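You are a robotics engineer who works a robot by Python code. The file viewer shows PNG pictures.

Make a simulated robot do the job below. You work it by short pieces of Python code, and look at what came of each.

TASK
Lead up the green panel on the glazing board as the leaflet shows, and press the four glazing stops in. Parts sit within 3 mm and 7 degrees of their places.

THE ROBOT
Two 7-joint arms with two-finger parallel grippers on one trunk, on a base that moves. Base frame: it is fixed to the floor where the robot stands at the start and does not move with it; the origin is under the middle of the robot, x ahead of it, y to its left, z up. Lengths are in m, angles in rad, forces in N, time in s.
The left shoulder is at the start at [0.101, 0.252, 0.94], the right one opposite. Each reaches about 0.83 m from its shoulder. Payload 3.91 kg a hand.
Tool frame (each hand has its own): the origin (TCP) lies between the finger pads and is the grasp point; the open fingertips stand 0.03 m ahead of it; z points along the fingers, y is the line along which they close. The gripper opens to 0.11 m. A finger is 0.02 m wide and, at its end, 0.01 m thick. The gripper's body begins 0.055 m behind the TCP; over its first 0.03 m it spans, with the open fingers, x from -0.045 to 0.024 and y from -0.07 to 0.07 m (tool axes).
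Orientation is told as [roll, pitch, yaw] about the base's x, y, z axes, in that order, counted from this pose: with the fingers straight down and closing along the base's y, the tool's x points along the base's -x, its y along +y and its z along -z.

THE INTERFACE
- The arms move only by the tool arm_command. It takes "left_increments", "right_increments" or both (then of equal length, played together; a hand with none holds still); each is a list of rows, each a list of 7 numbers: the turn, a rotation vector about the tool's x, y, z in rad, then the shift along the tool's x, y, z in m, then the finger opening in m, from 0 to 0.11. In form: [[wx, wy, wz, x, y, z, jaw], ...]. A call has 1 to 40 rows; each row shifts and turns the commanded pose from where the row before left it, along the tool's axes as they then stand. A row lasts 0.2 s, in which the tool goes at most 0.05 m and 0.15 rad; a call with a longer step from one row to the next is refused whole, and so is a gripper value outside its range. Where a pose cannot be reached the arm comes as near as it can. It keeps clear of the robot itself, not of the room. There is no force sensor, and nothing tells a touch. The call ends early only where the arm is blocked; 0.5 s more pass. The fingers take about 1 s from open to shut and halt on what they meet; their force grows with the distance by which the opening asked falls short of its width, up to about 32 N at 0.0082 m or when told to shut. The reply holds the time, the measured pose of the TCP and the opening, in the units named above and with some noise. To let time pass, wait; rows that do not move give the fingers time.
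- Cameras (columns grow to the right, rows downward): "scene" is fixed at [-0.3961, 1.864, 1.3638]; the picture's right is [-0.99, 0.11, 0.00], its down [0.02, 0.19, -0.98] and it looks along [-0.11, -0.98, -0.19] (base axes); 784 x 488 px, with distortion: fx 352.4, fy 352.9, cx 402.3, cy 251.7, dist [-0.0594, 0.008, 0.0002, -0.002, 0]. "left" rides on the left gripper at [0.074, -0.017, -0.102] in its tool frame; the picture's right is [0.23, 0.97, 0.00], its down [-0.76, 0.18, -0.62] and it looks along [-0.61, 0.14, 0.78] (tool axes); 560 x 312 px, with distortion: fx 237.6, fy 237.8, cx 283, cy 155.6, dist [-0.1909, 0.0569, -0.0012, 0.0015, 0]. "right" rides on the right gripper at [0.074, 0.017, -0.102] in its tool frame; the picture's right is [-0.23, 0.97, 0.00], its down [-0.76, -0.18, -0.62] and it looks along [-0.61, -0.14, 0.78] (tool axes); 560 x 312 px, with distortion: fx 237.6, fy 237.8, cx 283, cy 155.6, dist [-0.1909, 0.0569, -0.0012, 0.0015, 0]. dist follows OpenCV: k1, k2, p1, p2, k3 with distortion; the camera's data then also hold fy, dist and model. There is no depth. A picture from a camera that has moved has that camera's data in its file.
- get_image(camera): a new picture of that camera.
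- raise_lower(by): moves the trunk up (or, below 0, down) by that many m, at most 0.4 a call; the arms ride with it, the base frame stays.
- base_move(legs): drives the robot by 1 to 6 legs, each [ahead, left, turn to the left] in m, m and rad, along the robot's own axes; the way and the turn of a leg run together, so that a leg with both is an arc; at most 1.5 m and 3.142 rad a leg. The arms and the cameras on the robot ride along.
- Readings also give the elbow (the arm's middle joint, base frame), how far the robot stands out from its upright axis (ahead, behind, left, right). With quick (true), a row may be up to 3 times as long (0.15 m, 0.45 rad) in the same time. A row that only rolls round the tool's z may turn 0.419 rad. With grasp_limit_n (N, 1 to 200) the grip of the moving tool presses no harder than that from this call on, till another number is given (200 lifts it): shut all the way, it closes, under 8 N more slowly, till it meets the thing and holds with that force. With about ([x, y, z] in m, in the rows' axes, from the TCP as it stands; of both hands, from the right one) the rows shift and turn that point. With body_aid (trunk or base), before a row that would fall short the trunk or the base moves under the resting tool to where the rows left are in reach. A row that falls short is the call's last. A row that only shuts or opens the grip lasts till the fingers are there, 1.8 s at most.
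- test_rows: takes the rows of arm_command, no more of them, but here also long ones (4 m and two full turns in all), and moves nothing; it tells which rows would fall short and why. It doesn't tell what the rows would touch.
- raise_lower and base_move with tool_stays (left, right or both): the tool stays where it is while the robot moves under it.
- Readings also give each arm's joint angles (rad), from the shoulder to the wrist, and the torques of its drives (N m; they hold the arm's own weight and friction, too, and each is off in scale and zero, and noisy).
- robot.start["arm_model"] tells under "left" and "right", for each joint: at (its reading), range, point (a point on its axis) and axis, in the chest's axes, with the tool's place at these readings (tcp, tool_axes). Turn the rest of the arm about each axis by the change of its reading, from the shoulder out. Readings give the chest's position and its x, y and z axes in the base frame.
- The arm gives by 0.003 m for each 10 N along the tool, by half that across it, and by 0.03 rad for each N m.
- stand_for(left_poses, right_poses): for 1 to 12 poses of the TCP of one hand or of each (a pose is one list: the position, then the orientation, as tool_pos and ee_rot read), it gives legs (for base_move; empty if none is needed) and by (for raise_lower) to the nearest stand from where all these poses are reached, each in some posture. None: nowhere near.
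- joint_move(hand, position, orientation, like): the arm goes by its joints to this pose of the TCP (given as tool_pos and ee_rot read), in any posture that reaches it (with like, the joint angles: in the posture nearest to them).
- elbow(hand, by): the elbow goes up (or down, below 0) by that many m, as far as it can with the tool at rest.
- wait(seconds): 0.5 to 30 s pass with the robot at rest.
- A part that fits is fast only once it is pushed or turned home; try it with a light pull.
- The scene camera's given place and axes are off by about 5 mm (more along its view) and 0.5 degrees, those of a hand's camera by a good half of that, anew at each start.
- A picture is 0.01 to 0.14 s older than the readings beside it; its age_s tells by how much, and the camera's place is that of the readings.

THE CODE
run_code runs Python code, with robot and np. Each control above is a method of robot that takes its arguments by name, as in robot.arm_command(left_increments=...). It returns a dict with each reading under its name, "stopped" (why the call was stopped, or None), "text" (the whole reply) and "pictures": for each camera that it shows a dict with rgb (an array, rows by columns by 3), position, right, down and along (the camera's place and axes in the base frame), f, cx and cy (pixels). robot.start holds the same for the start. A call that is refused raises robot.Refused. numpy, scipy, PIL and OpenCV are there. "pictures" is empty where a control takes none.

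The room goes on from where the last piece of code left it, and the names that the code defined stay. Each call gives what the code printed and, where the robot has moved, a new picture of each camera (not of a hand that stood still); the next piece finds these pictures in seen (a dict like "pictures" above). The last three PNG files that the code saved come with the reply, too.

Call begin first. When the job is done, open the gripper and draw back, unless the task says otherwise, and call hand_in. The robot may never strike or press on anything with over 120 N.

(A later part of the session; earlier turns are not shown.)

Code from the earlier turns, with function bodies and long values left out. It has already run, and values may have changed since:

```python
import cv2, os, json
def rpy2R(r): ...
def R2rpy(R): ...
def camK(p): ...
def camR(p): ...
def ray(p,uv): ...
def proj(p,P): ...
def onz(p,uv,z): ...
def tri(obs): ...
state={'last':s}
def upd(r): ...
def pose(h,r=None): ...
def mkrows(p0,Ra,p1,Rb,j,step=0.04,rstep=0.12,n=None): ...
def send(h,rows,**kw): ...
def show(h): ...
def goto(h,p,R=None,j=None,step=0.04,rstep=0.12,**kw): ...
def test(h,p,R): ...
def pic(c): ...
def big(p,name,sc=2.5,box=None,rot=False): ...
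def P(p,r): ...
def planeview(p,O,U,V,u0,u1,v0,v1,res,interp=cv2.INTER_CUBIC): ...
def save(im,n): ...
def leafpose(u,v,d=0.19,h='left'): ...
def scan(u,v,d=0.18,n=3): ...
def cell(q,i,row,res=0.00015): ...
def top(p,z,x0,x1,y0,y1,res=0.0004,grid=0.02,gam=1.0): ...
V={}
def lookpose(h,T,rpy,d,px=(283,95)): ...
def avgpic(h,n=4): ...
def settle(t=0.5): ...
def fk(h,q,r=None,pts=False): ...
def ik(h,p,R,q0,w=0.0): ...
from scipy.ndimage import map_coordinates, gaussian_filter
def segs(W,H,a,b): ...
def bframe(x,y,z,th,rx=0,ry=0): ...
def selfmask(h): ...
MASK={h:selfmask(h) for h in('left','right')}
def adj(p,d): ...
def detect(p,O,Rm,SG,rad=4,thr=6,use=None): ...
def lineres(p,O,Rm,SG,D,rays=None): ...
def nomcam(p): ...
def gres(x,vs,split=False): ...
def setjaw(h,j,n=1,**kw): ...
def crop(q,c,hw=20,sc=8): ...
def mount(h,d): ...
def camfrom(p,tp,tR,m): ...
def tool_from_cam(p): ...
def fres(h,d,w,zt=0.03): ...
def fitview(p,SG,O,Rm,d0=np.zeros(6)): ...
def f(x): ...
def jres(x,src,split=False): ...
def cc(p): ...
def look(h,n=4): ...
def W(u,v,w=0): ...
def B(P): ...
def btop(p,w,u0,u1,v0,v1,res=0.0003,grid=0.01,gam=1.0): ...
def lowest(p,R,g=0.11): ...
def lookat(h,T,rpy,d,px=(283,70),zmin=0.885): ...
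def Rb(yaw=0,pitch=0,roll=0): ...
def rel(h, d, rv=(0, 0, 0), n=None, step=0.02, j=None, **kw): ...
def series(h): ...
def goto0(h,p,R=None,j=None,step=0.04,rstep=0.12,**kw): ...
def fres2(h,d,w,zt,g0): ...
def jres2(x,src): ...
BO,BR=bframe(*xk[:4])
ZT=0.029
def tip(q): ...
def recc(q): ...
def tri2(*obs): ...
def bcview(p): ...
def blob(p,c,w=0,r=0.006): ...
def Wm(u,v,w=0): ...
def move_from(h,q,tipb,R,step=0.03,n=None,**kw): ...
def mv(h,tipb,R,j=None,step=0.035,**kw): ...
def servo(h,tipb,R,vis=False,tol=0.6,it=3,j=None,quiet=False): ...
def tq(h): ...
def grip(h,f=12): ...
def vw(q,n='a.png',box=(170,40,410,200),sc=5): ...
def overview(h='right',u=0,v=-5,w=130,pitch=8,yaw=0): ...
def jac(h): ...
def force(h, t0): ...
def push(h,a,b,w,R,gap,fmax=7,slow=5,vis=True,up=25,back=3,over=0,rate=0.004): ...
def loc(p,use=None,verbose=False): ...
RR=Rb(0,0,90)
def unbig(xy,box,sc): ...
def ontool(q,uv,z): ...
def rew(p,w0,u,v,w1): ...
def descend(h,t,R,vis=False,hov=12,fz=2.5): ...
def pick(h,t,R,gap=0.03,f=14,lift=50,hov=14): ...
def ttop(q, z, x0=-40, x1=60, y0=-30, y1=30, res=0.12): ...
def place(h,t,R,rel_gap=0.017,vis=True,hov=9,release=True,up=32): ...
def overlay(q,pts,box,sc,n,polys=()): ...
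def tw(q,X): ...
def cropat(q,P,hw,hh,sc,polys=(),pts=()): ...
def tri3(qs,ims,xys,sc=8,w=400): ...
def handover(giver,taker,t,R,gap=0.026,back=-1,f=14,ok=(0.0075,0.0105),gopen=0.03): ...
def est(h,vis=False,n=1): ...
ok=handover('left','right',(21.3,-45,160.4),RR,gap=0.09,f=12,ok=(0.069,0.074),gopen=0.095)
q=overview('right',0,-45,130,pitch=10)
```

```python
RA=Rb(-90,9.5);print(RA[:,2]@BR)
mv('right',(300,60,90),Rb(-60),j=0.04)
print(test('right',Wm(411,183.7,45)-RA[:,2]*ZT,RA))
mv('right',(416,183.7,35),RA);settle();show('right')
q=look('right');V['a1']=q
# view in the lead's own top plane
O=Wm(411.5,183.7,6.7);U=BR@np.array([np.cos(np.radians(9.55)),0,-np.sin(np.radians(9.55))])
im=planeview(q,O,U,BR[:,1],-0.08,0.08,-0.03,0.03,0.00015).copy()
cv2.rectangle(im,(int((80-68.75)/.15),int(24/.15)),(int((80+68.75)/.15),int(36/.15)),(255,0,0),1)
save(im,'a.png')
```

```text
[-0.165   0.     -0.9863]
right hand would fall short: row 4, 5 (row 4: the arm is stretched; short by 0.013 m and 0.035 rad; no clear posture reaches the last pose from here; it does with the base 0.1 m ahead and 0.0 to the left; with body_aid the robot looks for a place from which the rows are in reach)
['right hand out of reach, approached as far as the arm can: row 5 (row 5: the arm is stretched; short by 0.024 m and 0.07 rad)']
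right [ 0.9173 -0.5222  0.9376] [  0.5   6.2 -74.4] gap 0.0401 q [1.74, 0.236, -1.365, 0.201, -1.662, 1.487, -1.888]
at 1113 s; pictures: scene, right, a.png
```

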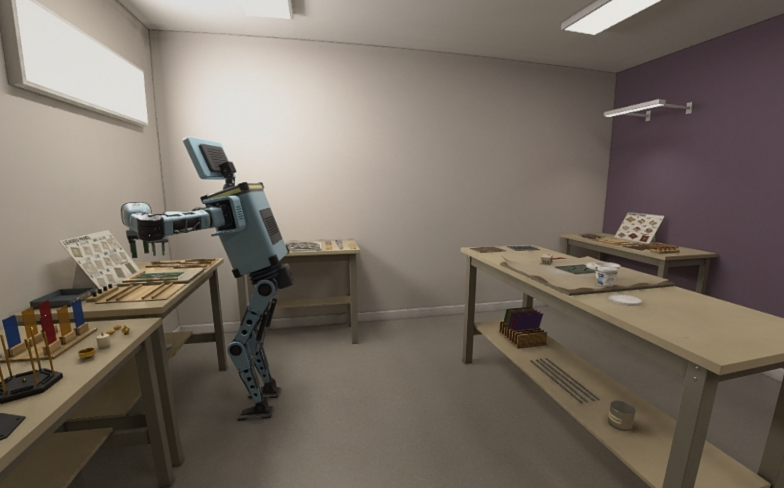

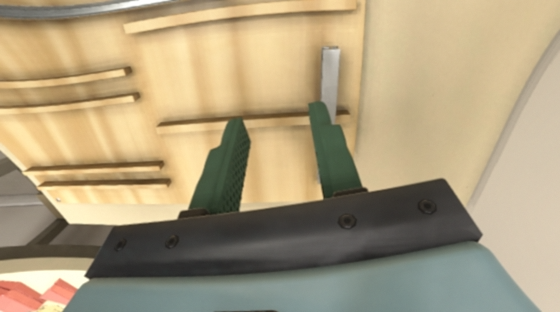

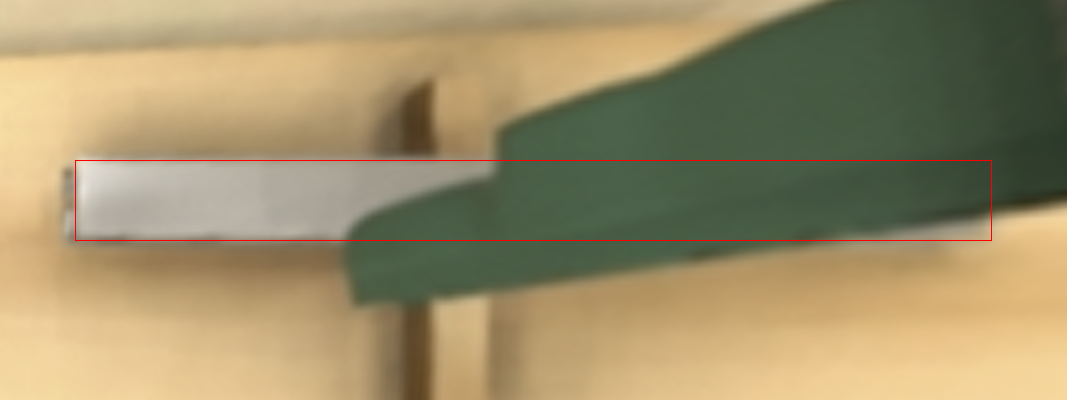

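```python
mv('right',(380,120,70),Rb(-90))
r=upd(robot.raise_lower(by=-0.12,tool_stays='both'));print(r['stopped'],r['chest position'],r['trunk travel left (down, up)'],r['stands out'])
show('right');show('left')
print(test('right',Wm(416,183.7,35)-RA[:,2]*ZT,RA))
print(test('right',Wm(411,183.7,-2)-RA[:,2]*ZT,RA))
```

```text
None [0.3063, -0.2017, 1.0935] [-0.344, 0.171] [0.698, 0.307, 0.604, 0.499]
right [ 0.8898 -0.5182  0.9609] [  0.2   0.2 -83.8] gap 0.0401 q [2.15, 0.649, -1.417, 1.124, -1.616, 1.74, -1.203]
left [0.6614 0.0974 1.0578] [-0.2  0.4  6.4] gap 0.1101 q [2.185, 1.058, -1.112, 2.059, 1.88, -2.007, 1.189]
right hand would fall short: row 3 (row 3: the arm is stretched; short by 0.01 m and 0.017 rad; no clear posture reaches the last pose from here; it does with the base 0.1 m ahead and 0.0 to the left; it does with the tool turned by [0.052, -0.506, -0.087] rad about the base axes; with body_aid the robot looks for a place from which the rows are in reach)
right hand would fall short: row 3 (row 3: the arm is stretched; short by 0.008 m and 0.017 rad; the last pose is in reach with the trunk moved by -0.1 m; with body_aid the robot looks for a place from which the rows are in reach)
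at 1117 s; pictures: scene, right
```

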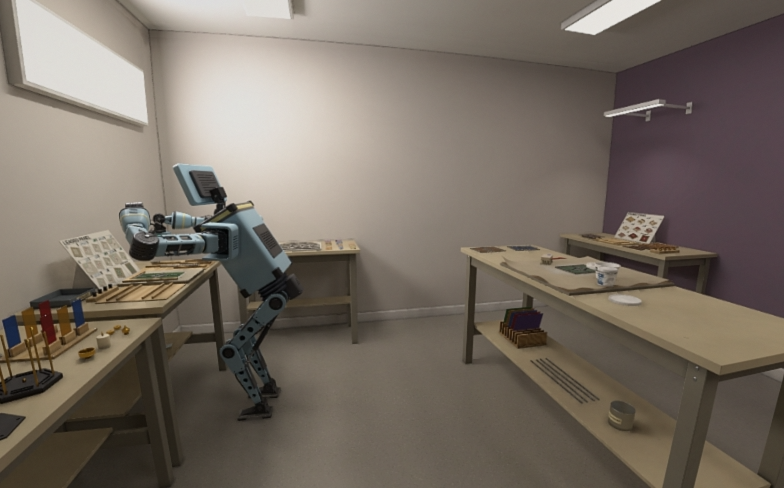

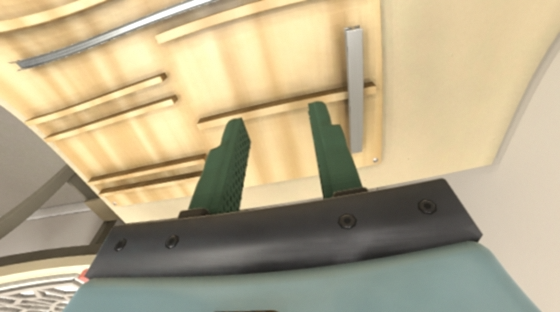

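```python
r=upd(robot.raise_lower(by=0.12,tool_stays='both'));print(r['stopped'],r['chest position'],r['stands out'])
S=pic('scene');big(S,'a.png',5,(120,240,320,440))
def sceney(uv,y):
    d=ray(S,uv)[0];return S['position']+d*(y-S['position'][1])/d[1]
for uv in[(228,349),(238,415),(190,334),(165,357),(247,270)]:print(uv,sceney(uv,-0.05),sceney(uv,-0.2))
```

```text
None [0.272, -0.2008, 1.2134] [0.698, 0.28, 0.605, 0.456]
(228, 349) [ 0.3823 -0.05    0.4504] [ 0.4432 -0.2     0.3789]
(238, 415) [ 0.3707 -0.05    0.0248] [ 0.4308 -0.2    -0.0802]
(190, 334) [ 0.5795 -0.05    0.5482] [ 0.6559 -0.2     0.4842]
(165, 357) [ 0.7343 -0.05    0.4144] [ 0.8229 -0.2     0.34  ]
(247, 270) [ 0.2367 -0.05    0.906 ] [ 0.2863 -0.2     0.8701]
at 1120 s; pictures: scene, a.png
```

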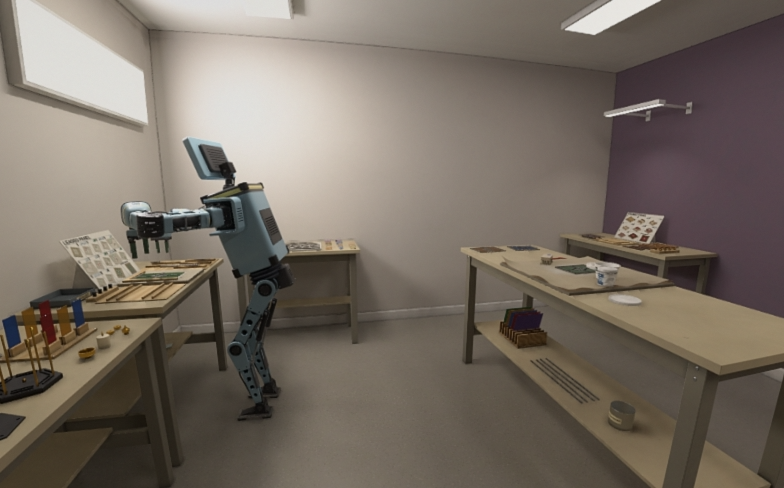

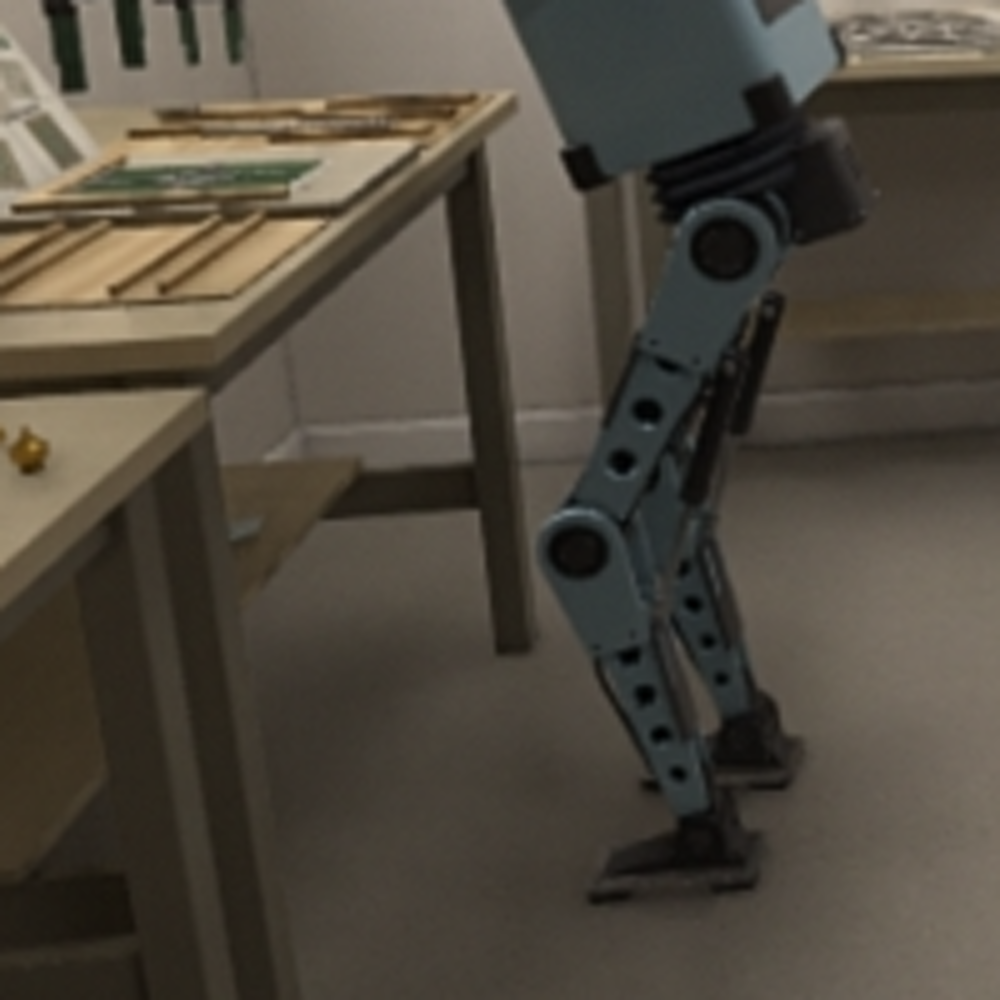

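```python
mv('right',(380,60,100),Rb(-90))
r=upd(robot.base_move(legs=[[0.07,0,0]]));print(r['stopped'],r['robot x, y, heading'],r['chest position'])
mv('right',(250,-20,130),Rb(-30))
for a in[(0,-45,130),(40,-30,100)]:
    q=overview('right',*a,pitch=10)
print(test('right',Wm(416,183.7,35)-RA[:,2]*ZT,RA))
```

```text
None [0.3215, -0.2008, 0.004] [0.3422, -0.2008, 1.2137]
loc n 0 holes 3 res 0.048 shift mm [ 0.24 -0.44 -0.12]
loc n 0 holes 2 res 0.118 shift mm [ 0.45  0.28 -0.47]
every row is in reach
at 1128 s; pictures: scene, right, left
```

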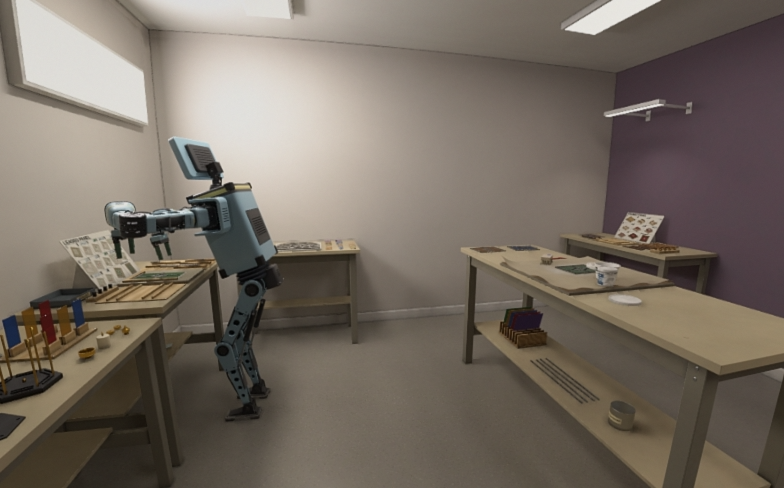

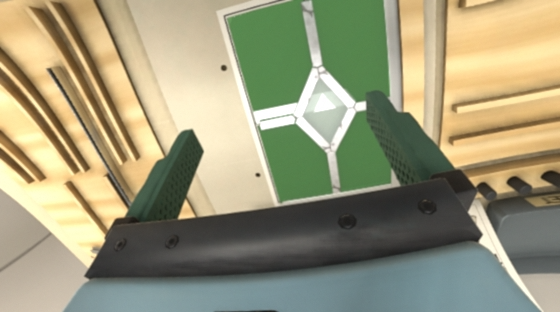

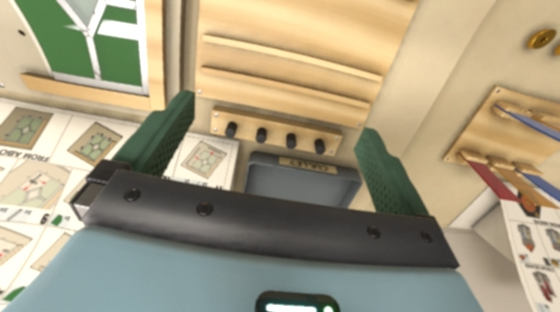

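```python
mv('right',(350,100,90),Rb(-70),j=0.028)
pick('right',(410.3,183.9,-0.4),RA,gap=0.028,lift=55)
mv('right',(330,40,70),Rb(-90));mv('right',(120,-130,55),Rb(-90));mv('right',(3,-137,25),Rb(-90))
q=servo('right',(3,-137,12),Rb(-90),vis=True);show('right')
q=est('right',True,3);V['ah']=q
save(np.hstack([ttop(state['gq'],22,-75,80,-25,25,res=0.2),ttop(q,22,-75,80,-25,25,res=0.2)]),'a.png')
```

```text
down at [409.6 184.3   0.3] F [-0.9 -0.  -2.8]
gap 0.0116
gripped at [410.4 185.   -0.4]
gap 0.0116
right tip [   3.4 -137.3   11.5] ang err 0.33 gap 0.0116
right [ 0.5945 -0.1728  0.8994] [ -0.2   0.3 -83.4] gap 0.0116 q [1.569, 0.145, -1.691, 2.054, -1.93, 1.571, 0.248]
at 1145 s; pictures: scene, right, a.png
```

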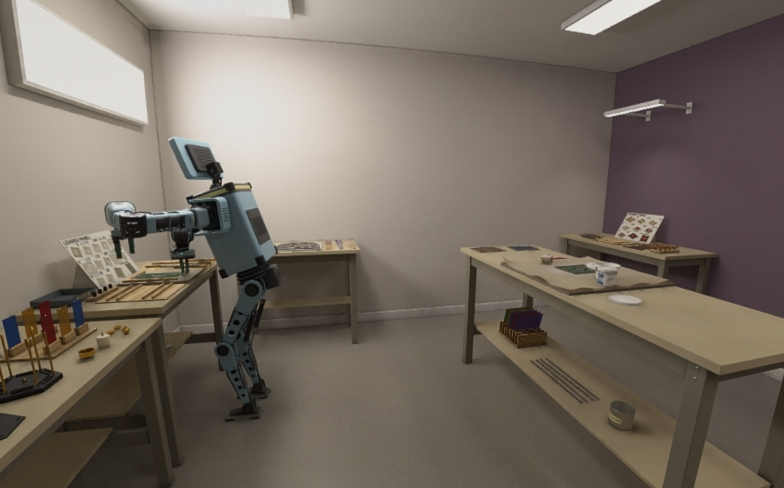

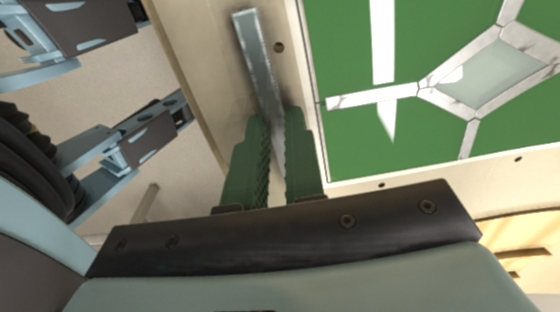

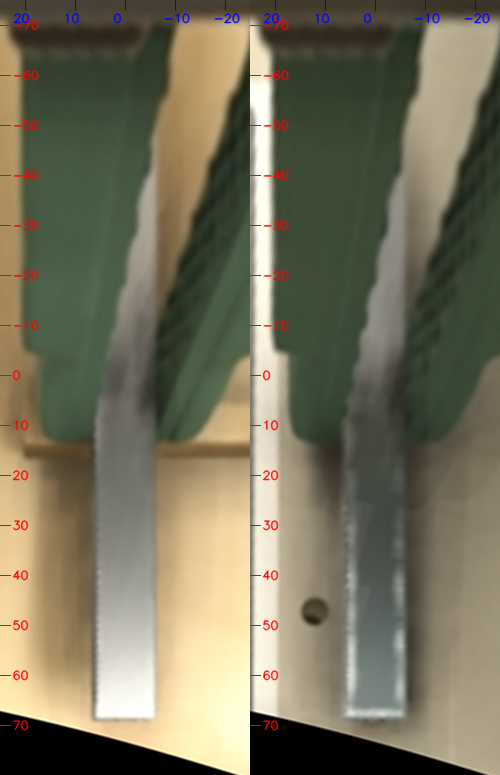

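```python
HUSE=[2,3]
place('right',(2,-136,0.2),Rb(-90),rel_gap=0.019)
mv('right',(2,-158,40),Rb(0),j=0.085);settle(0.8);show('right')
HUSE=[0,1,2,3]
q=push('right',(2,-158),(2,-126.4),0.4,Rb(0),0.085,fmax=4,slow=8)
q=overview('right',0,-95,110,pitch=10)
save(btop(q,0.007,-0.1,0.10,-0.145,-0.05,0.00017),'a.png')
```

```text
right tip [   1.9 -136.5    9. ] ang err 0.26 gap 0.0116
[   1.7 -136.4    3.1] [ 0.4  0.1 -0.9]
[   2.6 -136.1    0.7] [-0.2  0.4 -1.3]
[   1.4 -136.1    0.2] [0.2 0.  0.1]
right [ 0.5745 -0.1741  0.9271] [ 0.2 -0.1  6.1] gap 0.085 q [1.744, 0.106, -1.758, 2.135, -1.808, 1.477, -1.192]
right tip [   2.6 -159.    -0.2] ang err 0.12 gap 0.085
   [   2.6 -143.8    0.3] [-0.9 -0.4  2.4]
   [   1.1 -133.7   -0.1] [-0.8 -0.   2.8]
   [   1.1 -133.3    0.2] [-0.8 -0.3  2.1]
   [   2.9 -130.4    0. ] [-0.7 -0.2  2.1]
   [   1.3 -129.4    1.1] [-0.2 -0.3  4.4]
   [   3.5 -129.6    0.8] [-1.2  0.1  1.2]
   [   1.5 -127.5    0.9] [-1.  -0.3  2.1]
   [   1.3 -127.1   -0.5] [-0.8  0.7  2.5]
   [   3.4 -124.9    1.5] [-0.3  2.2  4.3]
loc n 0 holes 3 res 0.109 shift mm [-0.12  0.85  0.18]
at 1168 s; pictures: scene, right, a.png
```

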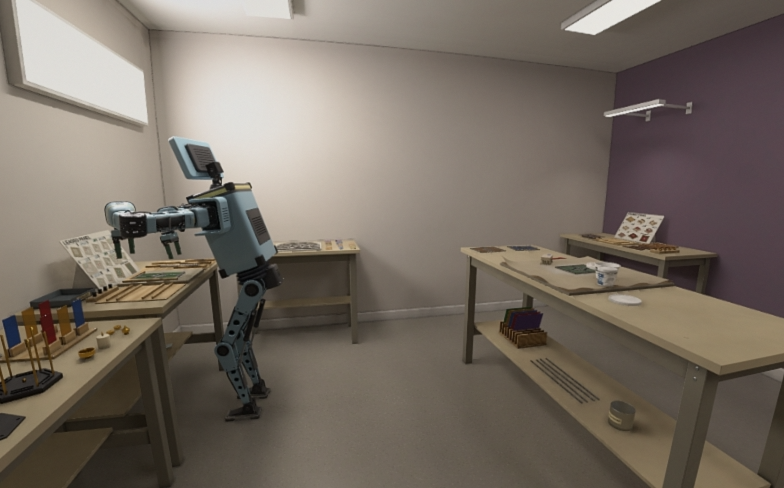

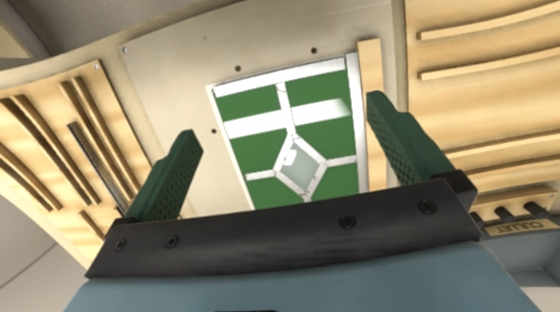

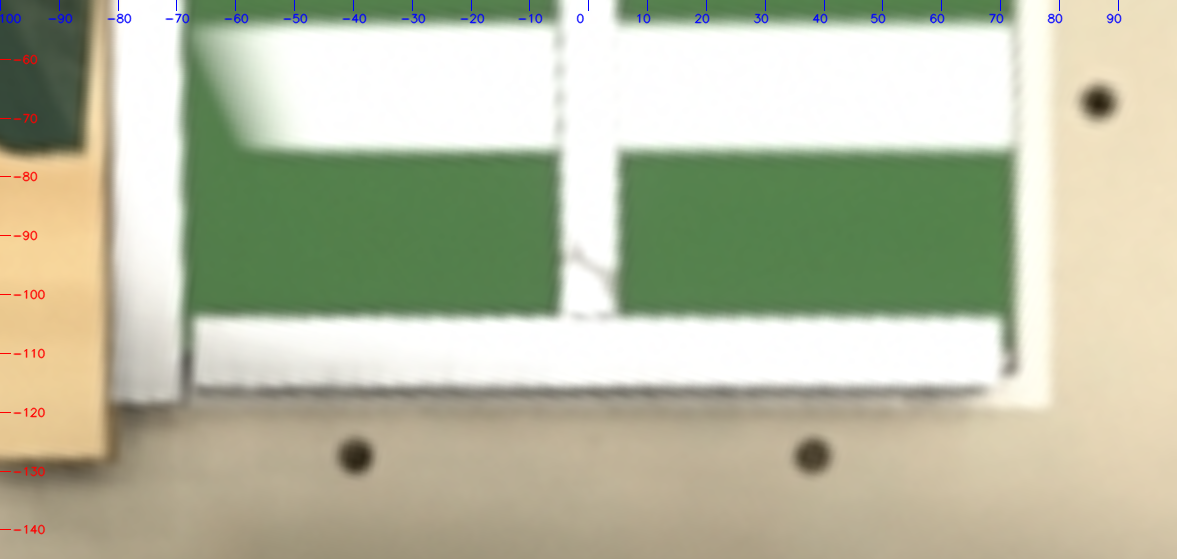

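```python
mv('right',(88,-120,50),Rb(-90),j=0.0);settle(0.8)
q=push('right',(88,-120.8),(78.3,-120.8),0.6,Rb(-90),0.0,fmax=2.5,slow=6)
mv('right',(40,-110,70),Rb(-40),j=0.11)
q=overview('right',10,-85,80,pitch=14)
save(btop(q,0.007,-0.1,0.10,-0.145,-0.05,0.00017),'a.png')
```

```text
right tip [  88.8 -121.3    0.3] ang err 0.60 gap 0.0004
   [  84.5 -120.3    1.7] [ 0.1 -0.6 -0.1]
   [  83.2 -119.7   -0.5] [ 0.5 -0.4  0.3]
   [  82.1 -120.4    0.8] [ 0.5 -1.1  1.3]
   [  80.8 -121.6    1.1] [ 0.5 -0.5 -0.1]
   [  79.  -121.7   -0.2] [-0.2 -1.   0.6]
   [  77.8 -120.4    1.2] [ 0.5 -0.4  0.7]
loc n 0 holes 3 res 0.166 shift mm [-0.29 -0.62  0.65]
at 1185 s; pictures: scene, right, a.png
```

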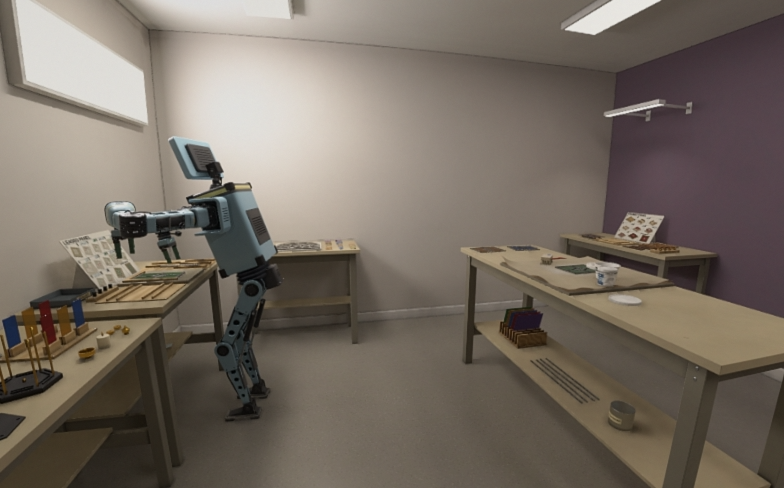

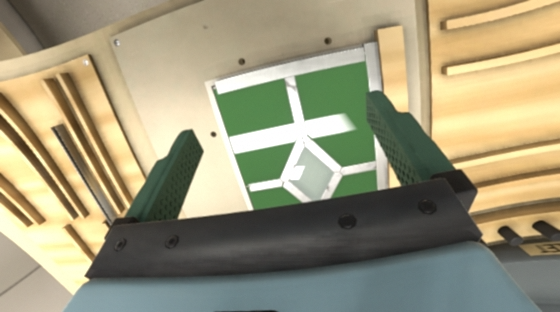

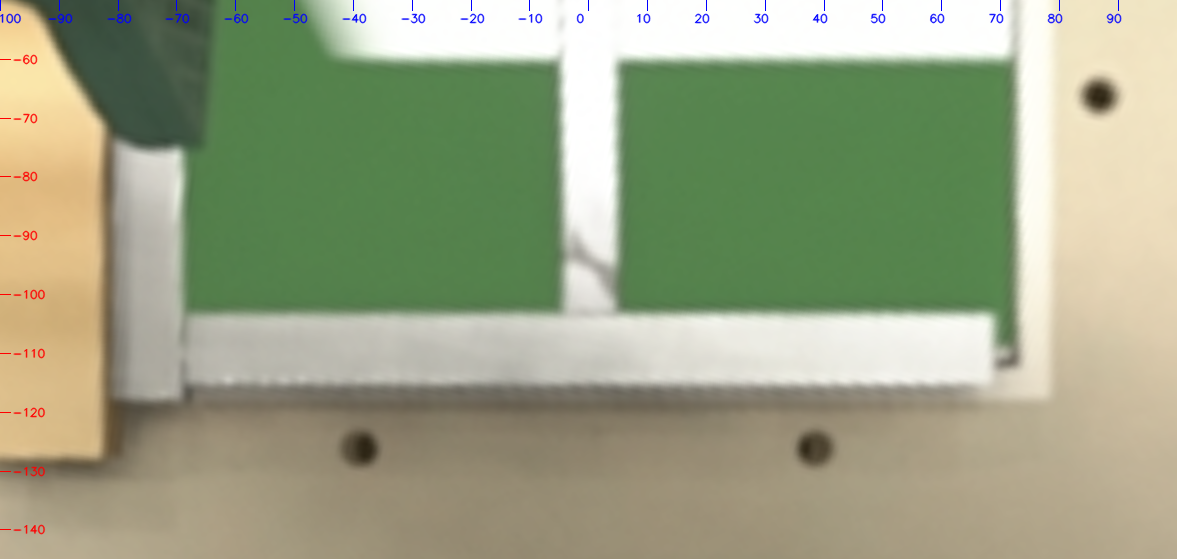

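```python
LEADS={'topspoke':((0,46),(0,106),4.5),'botspoke':((0,-46),(0,-106),4.5),'Lspoke':((-30,0),(-69,0),4.5),'Rspoke':((30,0),(69,0),4.5),
'TL':((-30,0),(0,46),4.5),'TR':((30,0),(0,46),4.5),'BL':((-30,0),(0,-46),4.5),'BR':((30,0),(0,-46),4.5),
'top':((-69,112),(69,112),6),'bottom':((-69,-112),(69,-112),6),'left':((-75,-112),(-75,112),6),'right':((75,-112),(75,112),6)}
def greenness(rgb):
    r=rgb.astype(float);return (r[...,1]-r[...,0])/(r.sum(-1)/3+20)
def leadedges(q,name,w=7.0):
    A,Bb,hw=LEADS[name];A=np.array(A,float);Bb=np.array(Bb,float);L_=np.linalg.norm(Bb-A);t=(Bb-A)/L_;n=np.array([-t[1],t[0]])
    if abs(n[0])>0.3: n=n*np.sign(n[0])
    else: n=n*np.sign(n[1])
    g=q['rgb'][...,0].astype(float);G=greenness(q['rgb']);out=[]
    for s_ in np.arange(9,L_-8,2.):
        for side in(-1,1):
            ss=side*np.arange(hw-4,hw+6,0.1);Pp=A+t*s_+ss[:,None]*n
            uv=proj(q,BO+np.c_[Pp,np.full(len(ss),w)]/1000@BR.T)
            if not np.isfinite(uv).all() or uv.min()<2 or uv[:,0].max()>557 or uv[:,1].max()>309 or MASK[q['hand']][int(uv[50,1]),int(uv[50,0])]:continue
            pg=map_coordinates(G,[uv[:,1],uv[:,0]],order=1);pr=map_coordinates(g,[uv[:,1],uv[:,0]],order=1)
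            if pg[-10:].mean()<0.25 or pg[:5].mean()>0.12 or pr[:5].mean()-pr[-10:].mean()<40:continue
            lv=(pr[:10].mean()+pr[-10:].mean())/2;i=np.where(pr>lv)[0][-1]
            out.append((s_,side,ss[i]+side*0.05-side*hw))
    return np.array(out),n
def report(qs):
    for name in LEADS:
        txt=''
        for q in qs:
            o,n=leadedges(q,name)
            if len(o)<5: txt+='      --       |';continue
            for side in(-1,1):
                m=o[o[:,1]==side];txt+=' %5.1f'%np.median(m[:,2]) if len(m)>2 else '     -'
            txt+='   |'
        print('%9s'%name,n.round(1),txt)
MQ=[]
for a in[(0,-40,120,14,0),(-10,-10,110,-5,0),(10,0,120,10,-90),(0,30,120,12,-180)]:
    if a[4]==-180: mv('right',(0,10,120),Rb(-130))
    mv('right',a[:3],Rb(a[4],a[3]),j=0.11);settle();q=look('right');l=loc(q,verbose=True);MQ.append(l or q)
report(MQ)
save(np.hstack([btop(q,0.007,-0.1,0.10,-0.14,0.13,0.0006,0.02) for q in MQ]),'a.png')
```

```text
loc n 0 holes 3 res 0.082 shift mm [ 0.53 -0.24  0.37]
loc n 0 holes 2 res 0.106 shift mm [ 0.58  0.44 -0.28]
loc n 0 holes 3 res 0.132 shift mm [ 0.22 -0.2   0.39]
loc n 0 holes 2 res 0.015 shift mm [0.28 0.09 0.11]
 topspoke [ 1. -0.]   -1.1  -0.6   |  -1.3  -0.6   |  -1.1  -0.4   |  -1.2  -0.5   |
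 botspoke [1. 0.]   -0.1   0.3   |  -0.3  -0.1   |   0.0   0.2   |  -0.3   0.0   |
   Lspoke [0. 1.]      -   1.4   |   0.7   1.4   |   0.9   1.5   |   0.9   1.3   |
   Rspoke [-0.  1.]      -   1.6   |   0.8   1.7   |   0.9   1.6   |   0.8   1.4   |
       TL [ 0.8 -0.5]   -1.3     -   |  -1.3     -   |  -1.2     -   |  -1.1     -   |
       TR [0.8 0.5]      -   0.4   |     -   0.2   |     -   0.3   |     -   0.2   |
       BL [0.8 0.5]    0.3     -   |   0.3     -   |   0.3     -   |   0.4     -   |
       BR [ 0.8 -0.5]      -  -0.4   |     -  -0.7   |     -  -0.3   |     -  -0.4   |
      top [-0.  1.]       --       |  -0.7     -   |   0.2     -   |  -0.1     -   |
   bottom [-0.  1.]      -   2.2   |      --       |     -   2.2   |     -   2.8   |
     left [ 1. -0.]      -  -0.1   |     -  -0.4   |     -  -0.2   |     -  -0.0   |
    right [ 1. -0.]    2.8     -   |   2.5     -   |   2.6     -   |   2.4     -   |
at 1196 s; pictures: scene, right, a.png
```

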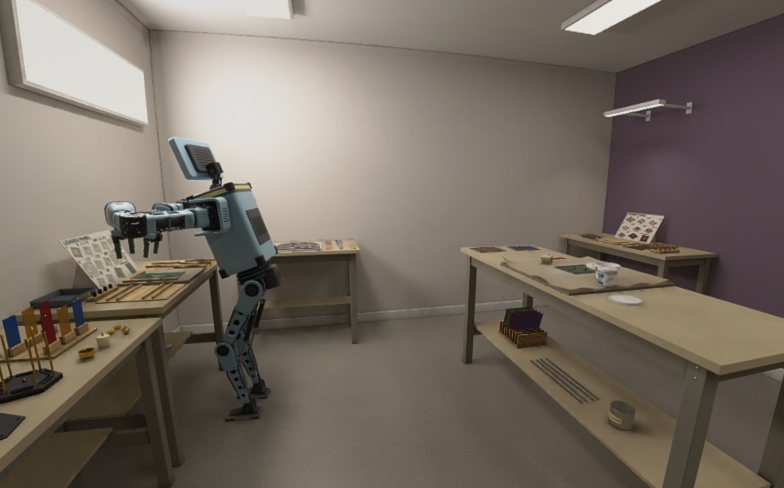

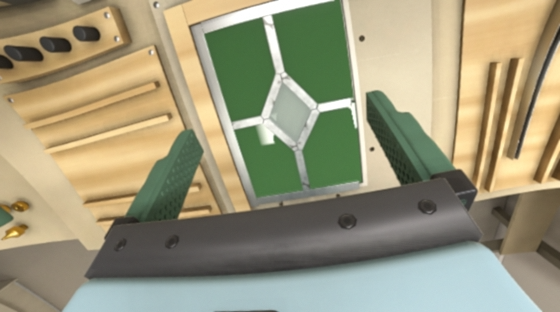

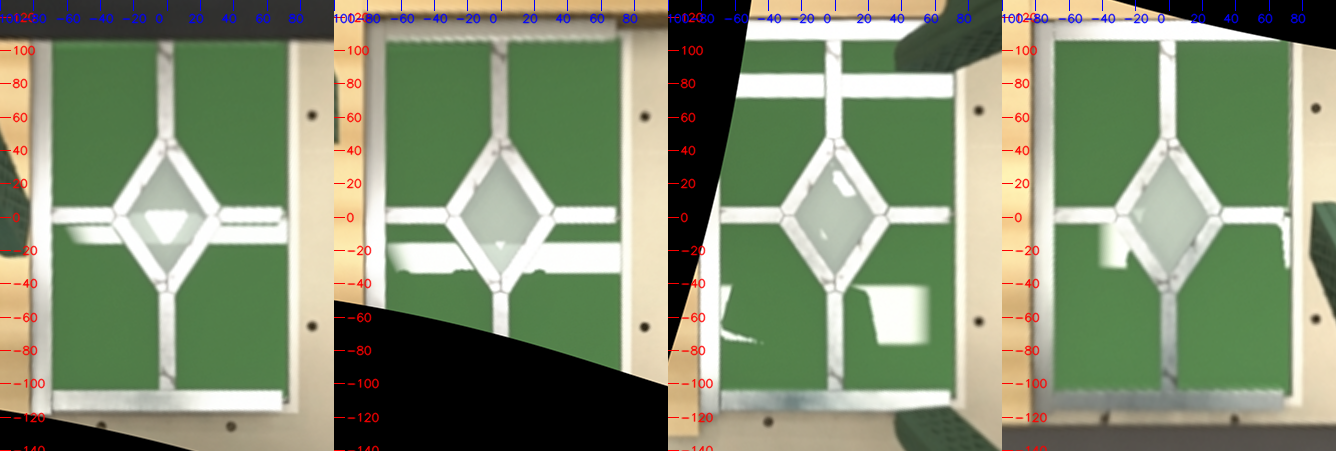

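```python
mv('right',(0,-40,100),Rb(-90));mv('right',(0,-109.5,40),Rb(0),j=0.05)
def bottomoff(q):
    o,n=leadedges(q,'bottom');return round(float(np.median(o[:,2])),2),len(o)
q=servo('right',(0,-109.5,11),Rb(0),vis=True);t0=tq('right');print(bottomoff(est('right',True,3)))
for i in range(8):
    rel('right',[0,0,-0.001]);q=est('right',True);F=force('right',t0);print(tip(q).round(1),F)
    if F[2]<-3: break
for i in range(6):
    rel('right',BR@np.array([0,-0.0006,0]));q=est('right',True,3);F=force('right',t0);b=bottomoff(q);print(tip(q).round(1),F,b)
    if b[0]<1.2: break
save(btop(q,0.007,-0.06,0.06,-0.14,-0.06,0.00015),'a.png')
```

```text
right tip [   0.3 -109.     9.2] ang err 0.22 gap 0.05
(2.05, 27)
[   0.2 -109.     9.2] [ 0.1 -0.3  0.7]
[   0.2 -109.     8.1] [-0.5  0.2 -1.4]
[   0.  -109.1    7.3] [ 0.2 -0.4  0.7]
[   0.  -109.1    7.3] [-0.9  0.4 -4.2]
[  -0.1 -109.4    7.4] [-0.5 -1.1 -3.2] (1.95, 27)
[  -0.1 -109.5    7.2] [-0.3 -1.2 -2.3] (1.85, 27)
[  -0.  -110.5    7.8] [ 0.5 -1.2 -2.6] (1.45, 27)
[   0.4 -111.4    7.8] [ 0.4 -0.9 -3. ] (0.75, 25)
at 1208 s; pictures: scene, right, a.png
```

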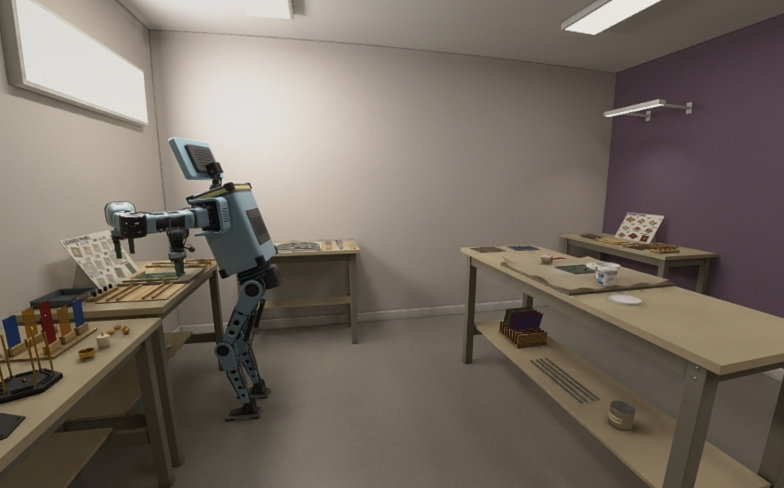

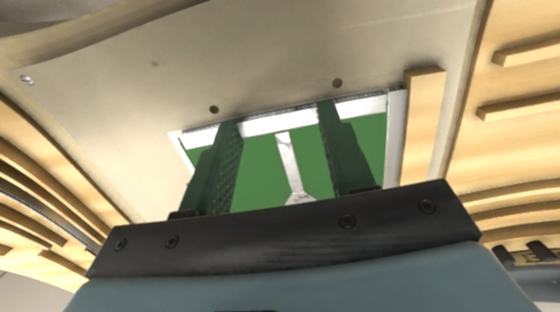

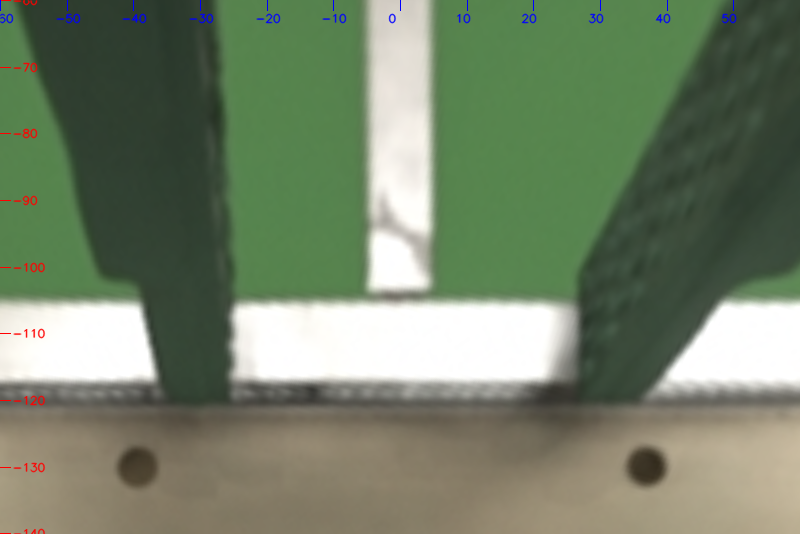

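```python
rel('right',[0,0,0.004],step=0.002);rel('right',[0,0,0.012]);mv('right',(0,-78,22),Rb(0),j=0.0);settle(0.8)
q=servo('right',(0,-78,11),Rb(0),vis=True);t0=tq('right')
for i in range(8):
    rel('right',[0,0,-0.001]);q=est('right',True);F=force('right',t0);print(tip(q).round(1),F)
    if F[2]<-2.5: break
v0=tip(q)[1];ia=btop(est('right',True,3),0.0073,-0.02,0.02,-0.125,-0.085,0.0001)
for i in range(4):
    rel('right',BR@np.array([0,-0.0006,0]));q=est('right',True,3);F=force('right',t0);print(tip(q).round(1),F)
    if tip(q)[1]<v0-1.0: break
ib=btop(q,0.0073,-0.02,0.02,-0.125,-0.085,0.0001)
rel('right',[0,0,0.004],step=0.002);rel('right',[0,0,0.03])
q=overview('right',0,-60,80,pitch=-5)
save(np.hstack([ia,ib]),'a.png');save(btop(q,0.0073,-0.1,0.10,-0.14,0.02,0.0002),'b.png');report([q])
```

```text
right tip [ -0.2 -77.3   9.8] ang err 0.13 gap 0.0
[ -0.6 -78.9   9.8] [-0.9  0.6 -0.6]
[ -0.3 -78.4   8.1] [-0.7  0.3 -0.3]
[ -0.4 -78.4   8.1] [-0.3 -0.1  0.7]
[ -0.2 -78.3   7.1] [-0.4 -0.3 -0.2]
[ -0.3 -78.2   7.1] [-1.   2.  -3.5]
[ -0.5 -78.4   6.9] [-0.4  0.2 -2.1]
[ -0.6 -79.3   7.6] [-0.3  0.1  0.4]
loc n 0 holes 2 res 0.080 shift mm [-0.49 -0.38  0.2 ]
 topspoke [ 1. -0.]   -0.9  -0.2   |
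 botspoke [1. 0.]   -0.1   0.3   |
   Lspoke [0. 1.]    0.6   1.6   |
   Rspoke [-0.  1.]    0.7   1.6   |
       TL [ 0.8 -0.5]   -1.2     -   |
       TR [0.8 0.5]      -   0.6   |
       BL [0.8 0.5]    0.5     -   |
       BR [ 0.8 -0.5]      -  -0.4   |
      top [-0.  1.]   -1.1     -   |
   bottom [-0.  1.]      -   0.7   |
     left [ 1. -0.]      -   0.2   |
    right [ 1. -0.]    2.5     -   |
at 1219 s; pictures: scene, right, a.png, b.png
```

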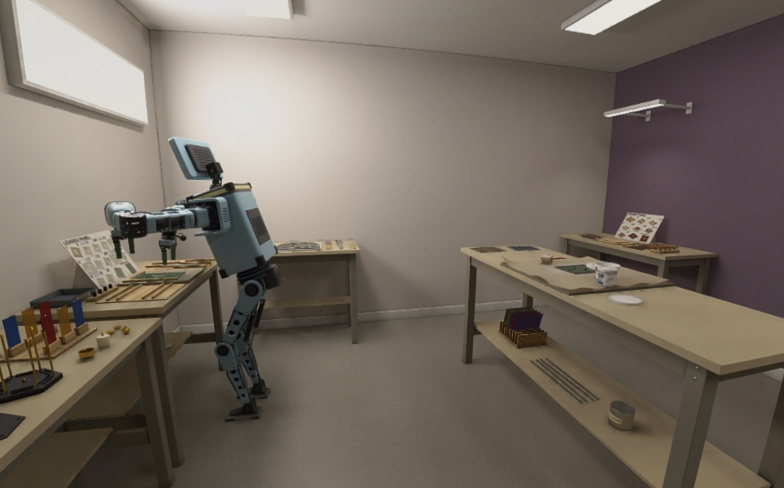

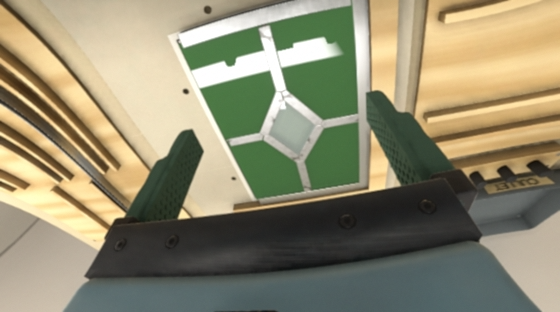

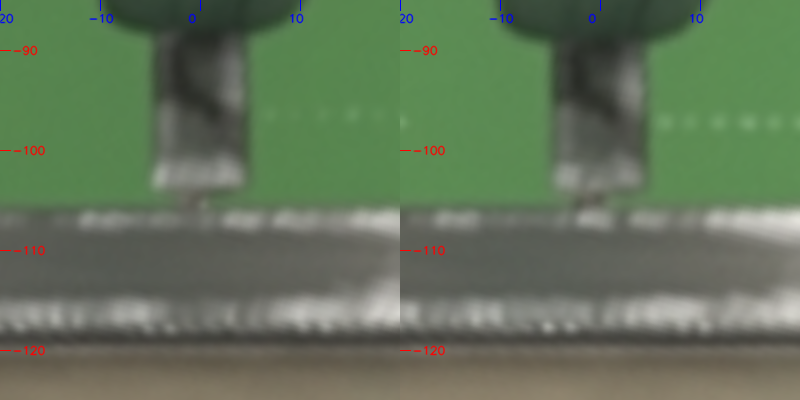

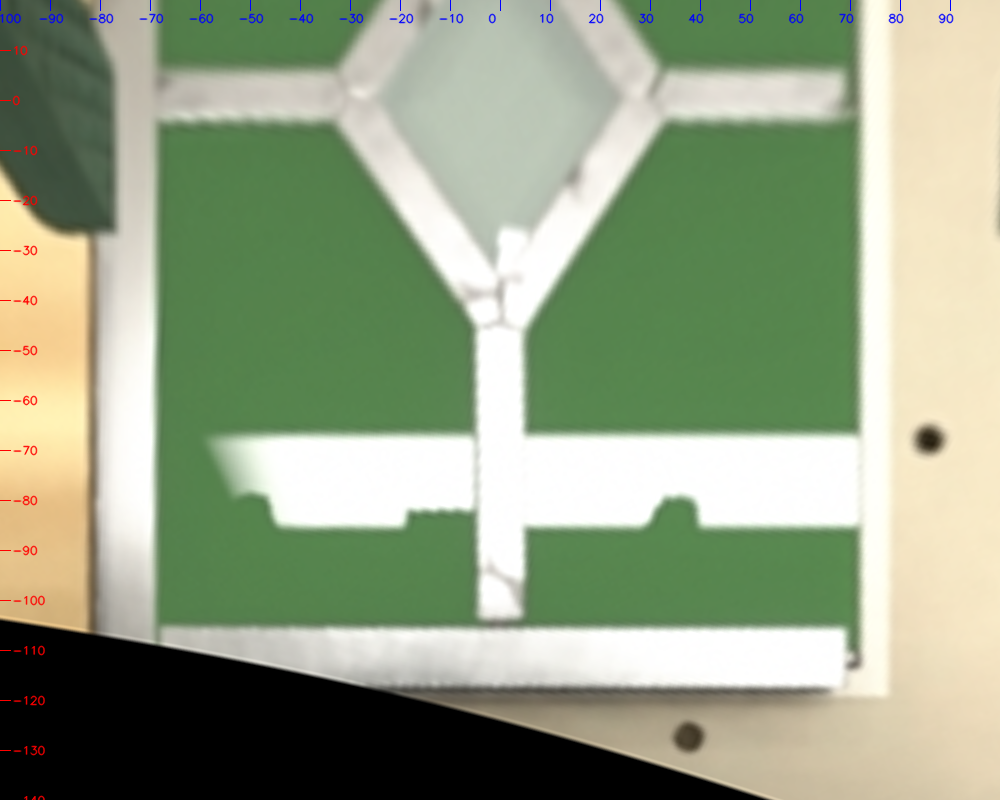

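```python
mv('right',(299.5,-75,60),Rb(0),j=0.05);settle();c1=look('right')
mv('right',(299.5,70,70),Rb(0,10));settle();c2=look('right')
save(np.hstack([btop(c1,0.0,0.27,0.33,-0.14,0.0,0.00016),btop(c2,0.0,0.27,0.33,-0.01,0.13,0.00016)]),'a.png')
R45=Rb(0,0,45);L45=Rb(0,0,-45);print(R45[:,2]@BR,L45[:,2]@BR)
HC=np.array([50,-10,130.])
print(test('right',Wm(*(HC+[0,-30,0]))-R45[:,2]*0.027,R45));print(test('left',Wm(*HC)-L45[:,2]*0.025,L45))
```

```text
[-0.7071 -0.     -0.7071] [ 0.7071  0.     -0.7071]
every row is in reach
every row is in reach
at 1225 s; pictures: scene, right, a.png
```

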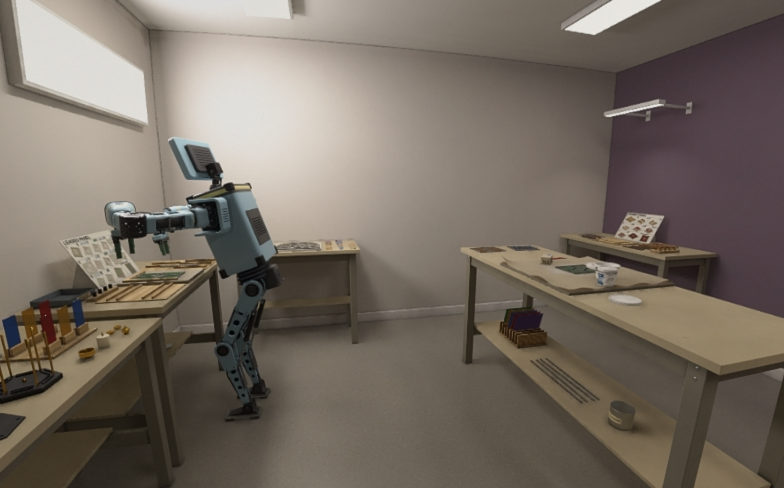

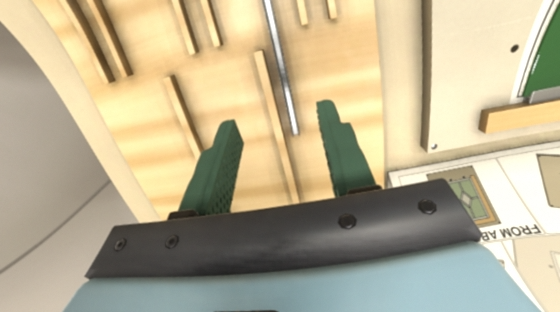

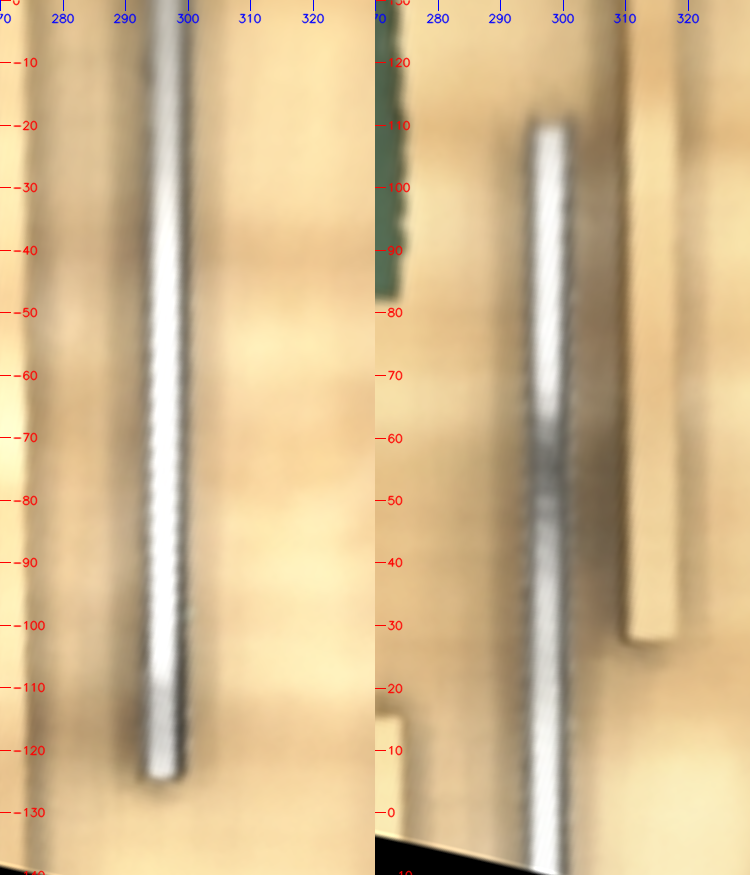

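```python
mv('right',(297.3,-35,45),Rb(-0.4),j=0.016);settle(0.6)
pick('right',(297.3,-35,-8),Rb(-0.4),gap=0.016,f=22,lift=55)
q=look('right')
save(np.hstack([ttop(state['gq'],21,-70,85,-25,25,res=0.22),ttop(q,21,-70,85,-25,25,res=0.22)]),'a.png')
```

```text
down at [296.5 -35.   -7.7] F [ 0.1  0.1 -0.6]
gap 0.0065
gripped at [296.6 -35.3  -7.4]
gap 0.0065
at 1233 s; pictures: scene, right, a.png
```

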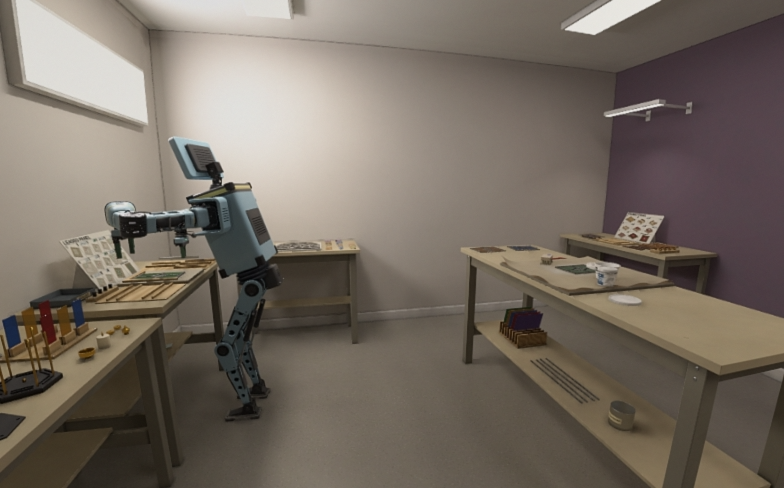

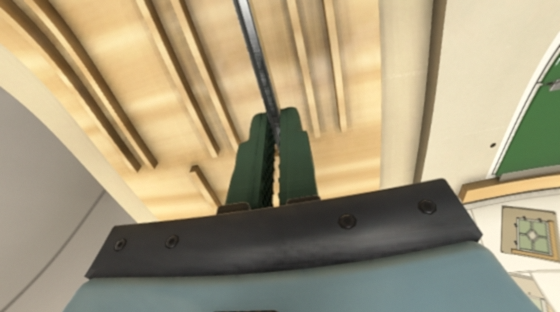

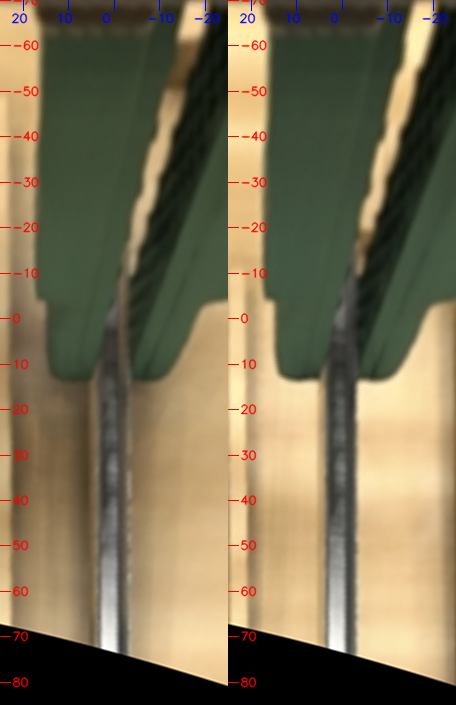

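```python
zR=R45[:,2]@BR;zL=L45[:,2]@BR
mv('left',(-200,-30,170),Rb(0),j=0.035)
tR_=HC+[0,-28.5,0]+1.5*zR
mv('right',(200,-38,130),Rb(0),step=0.025)
mv('right',tR_,R45,step=0.025);qr=servo('right',tR_,R45)
print(test('left',Wm(*(HC-zL*30))-L45[:,2]*ZT,L45))
mv('left',HC-zL*80,L45);ql=servo('left',HC-zL*30,L45)
print(test('left',Wm(*(HC+zL*4.5))-L45[:,2]*ZT,L45))
ql=look('left');qr=look('right');show('left');show('right')
polys=[tw(qr,[(89.5,y,21.5),(-146.5,y,21.5),(-146.5,y,33.5),(89.5,y,33.5)]) for y in(3.65,)]
def dense(P_,n=30):
    P_=np.r_[P_,P_[:1]];return np.concatenate([np.linspace(P_[i],P_[i+1],n) for i in range(len(P_)-1)])
print((polys[0]-ql['tp'])@ql['tR']*1000)
overlay(ql,[],(190,0,390,200),5,'a.png',[dense(p) for p in polys])
```

```text
right tip [ 49.6 -39.2 128.6] ang err 0.33 gap 0.0065
every row is in reach
left tip [ 28.6 -10.7 151.2] ang err 0.32 gap 0.0348
every row is in reach
left [ 0.7195 -0.1636  1.0305] [-45.1  -0.3   6.4] gap 0.0348 q [1.506, 0.75, -1.276, 2.147, 1.456, -0.962, 1.417]
right [ 0.6989 -0.2286  1.0081] [45.   0.1  6.1] gap 0.0065 q [1.754, 0.745, -1.628, 2.105, -1.415, 0.759, -2.021]
[[ 118.0615   -6.6674   55.283 ]
 [-117.9278   -6.2724   57.4945]
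 [-117.9078    5.7275   57.4815]
 [ 118.0815    5.3326   55.2699]]
at 1244 s; pictures: scene, right, left, a.png
```

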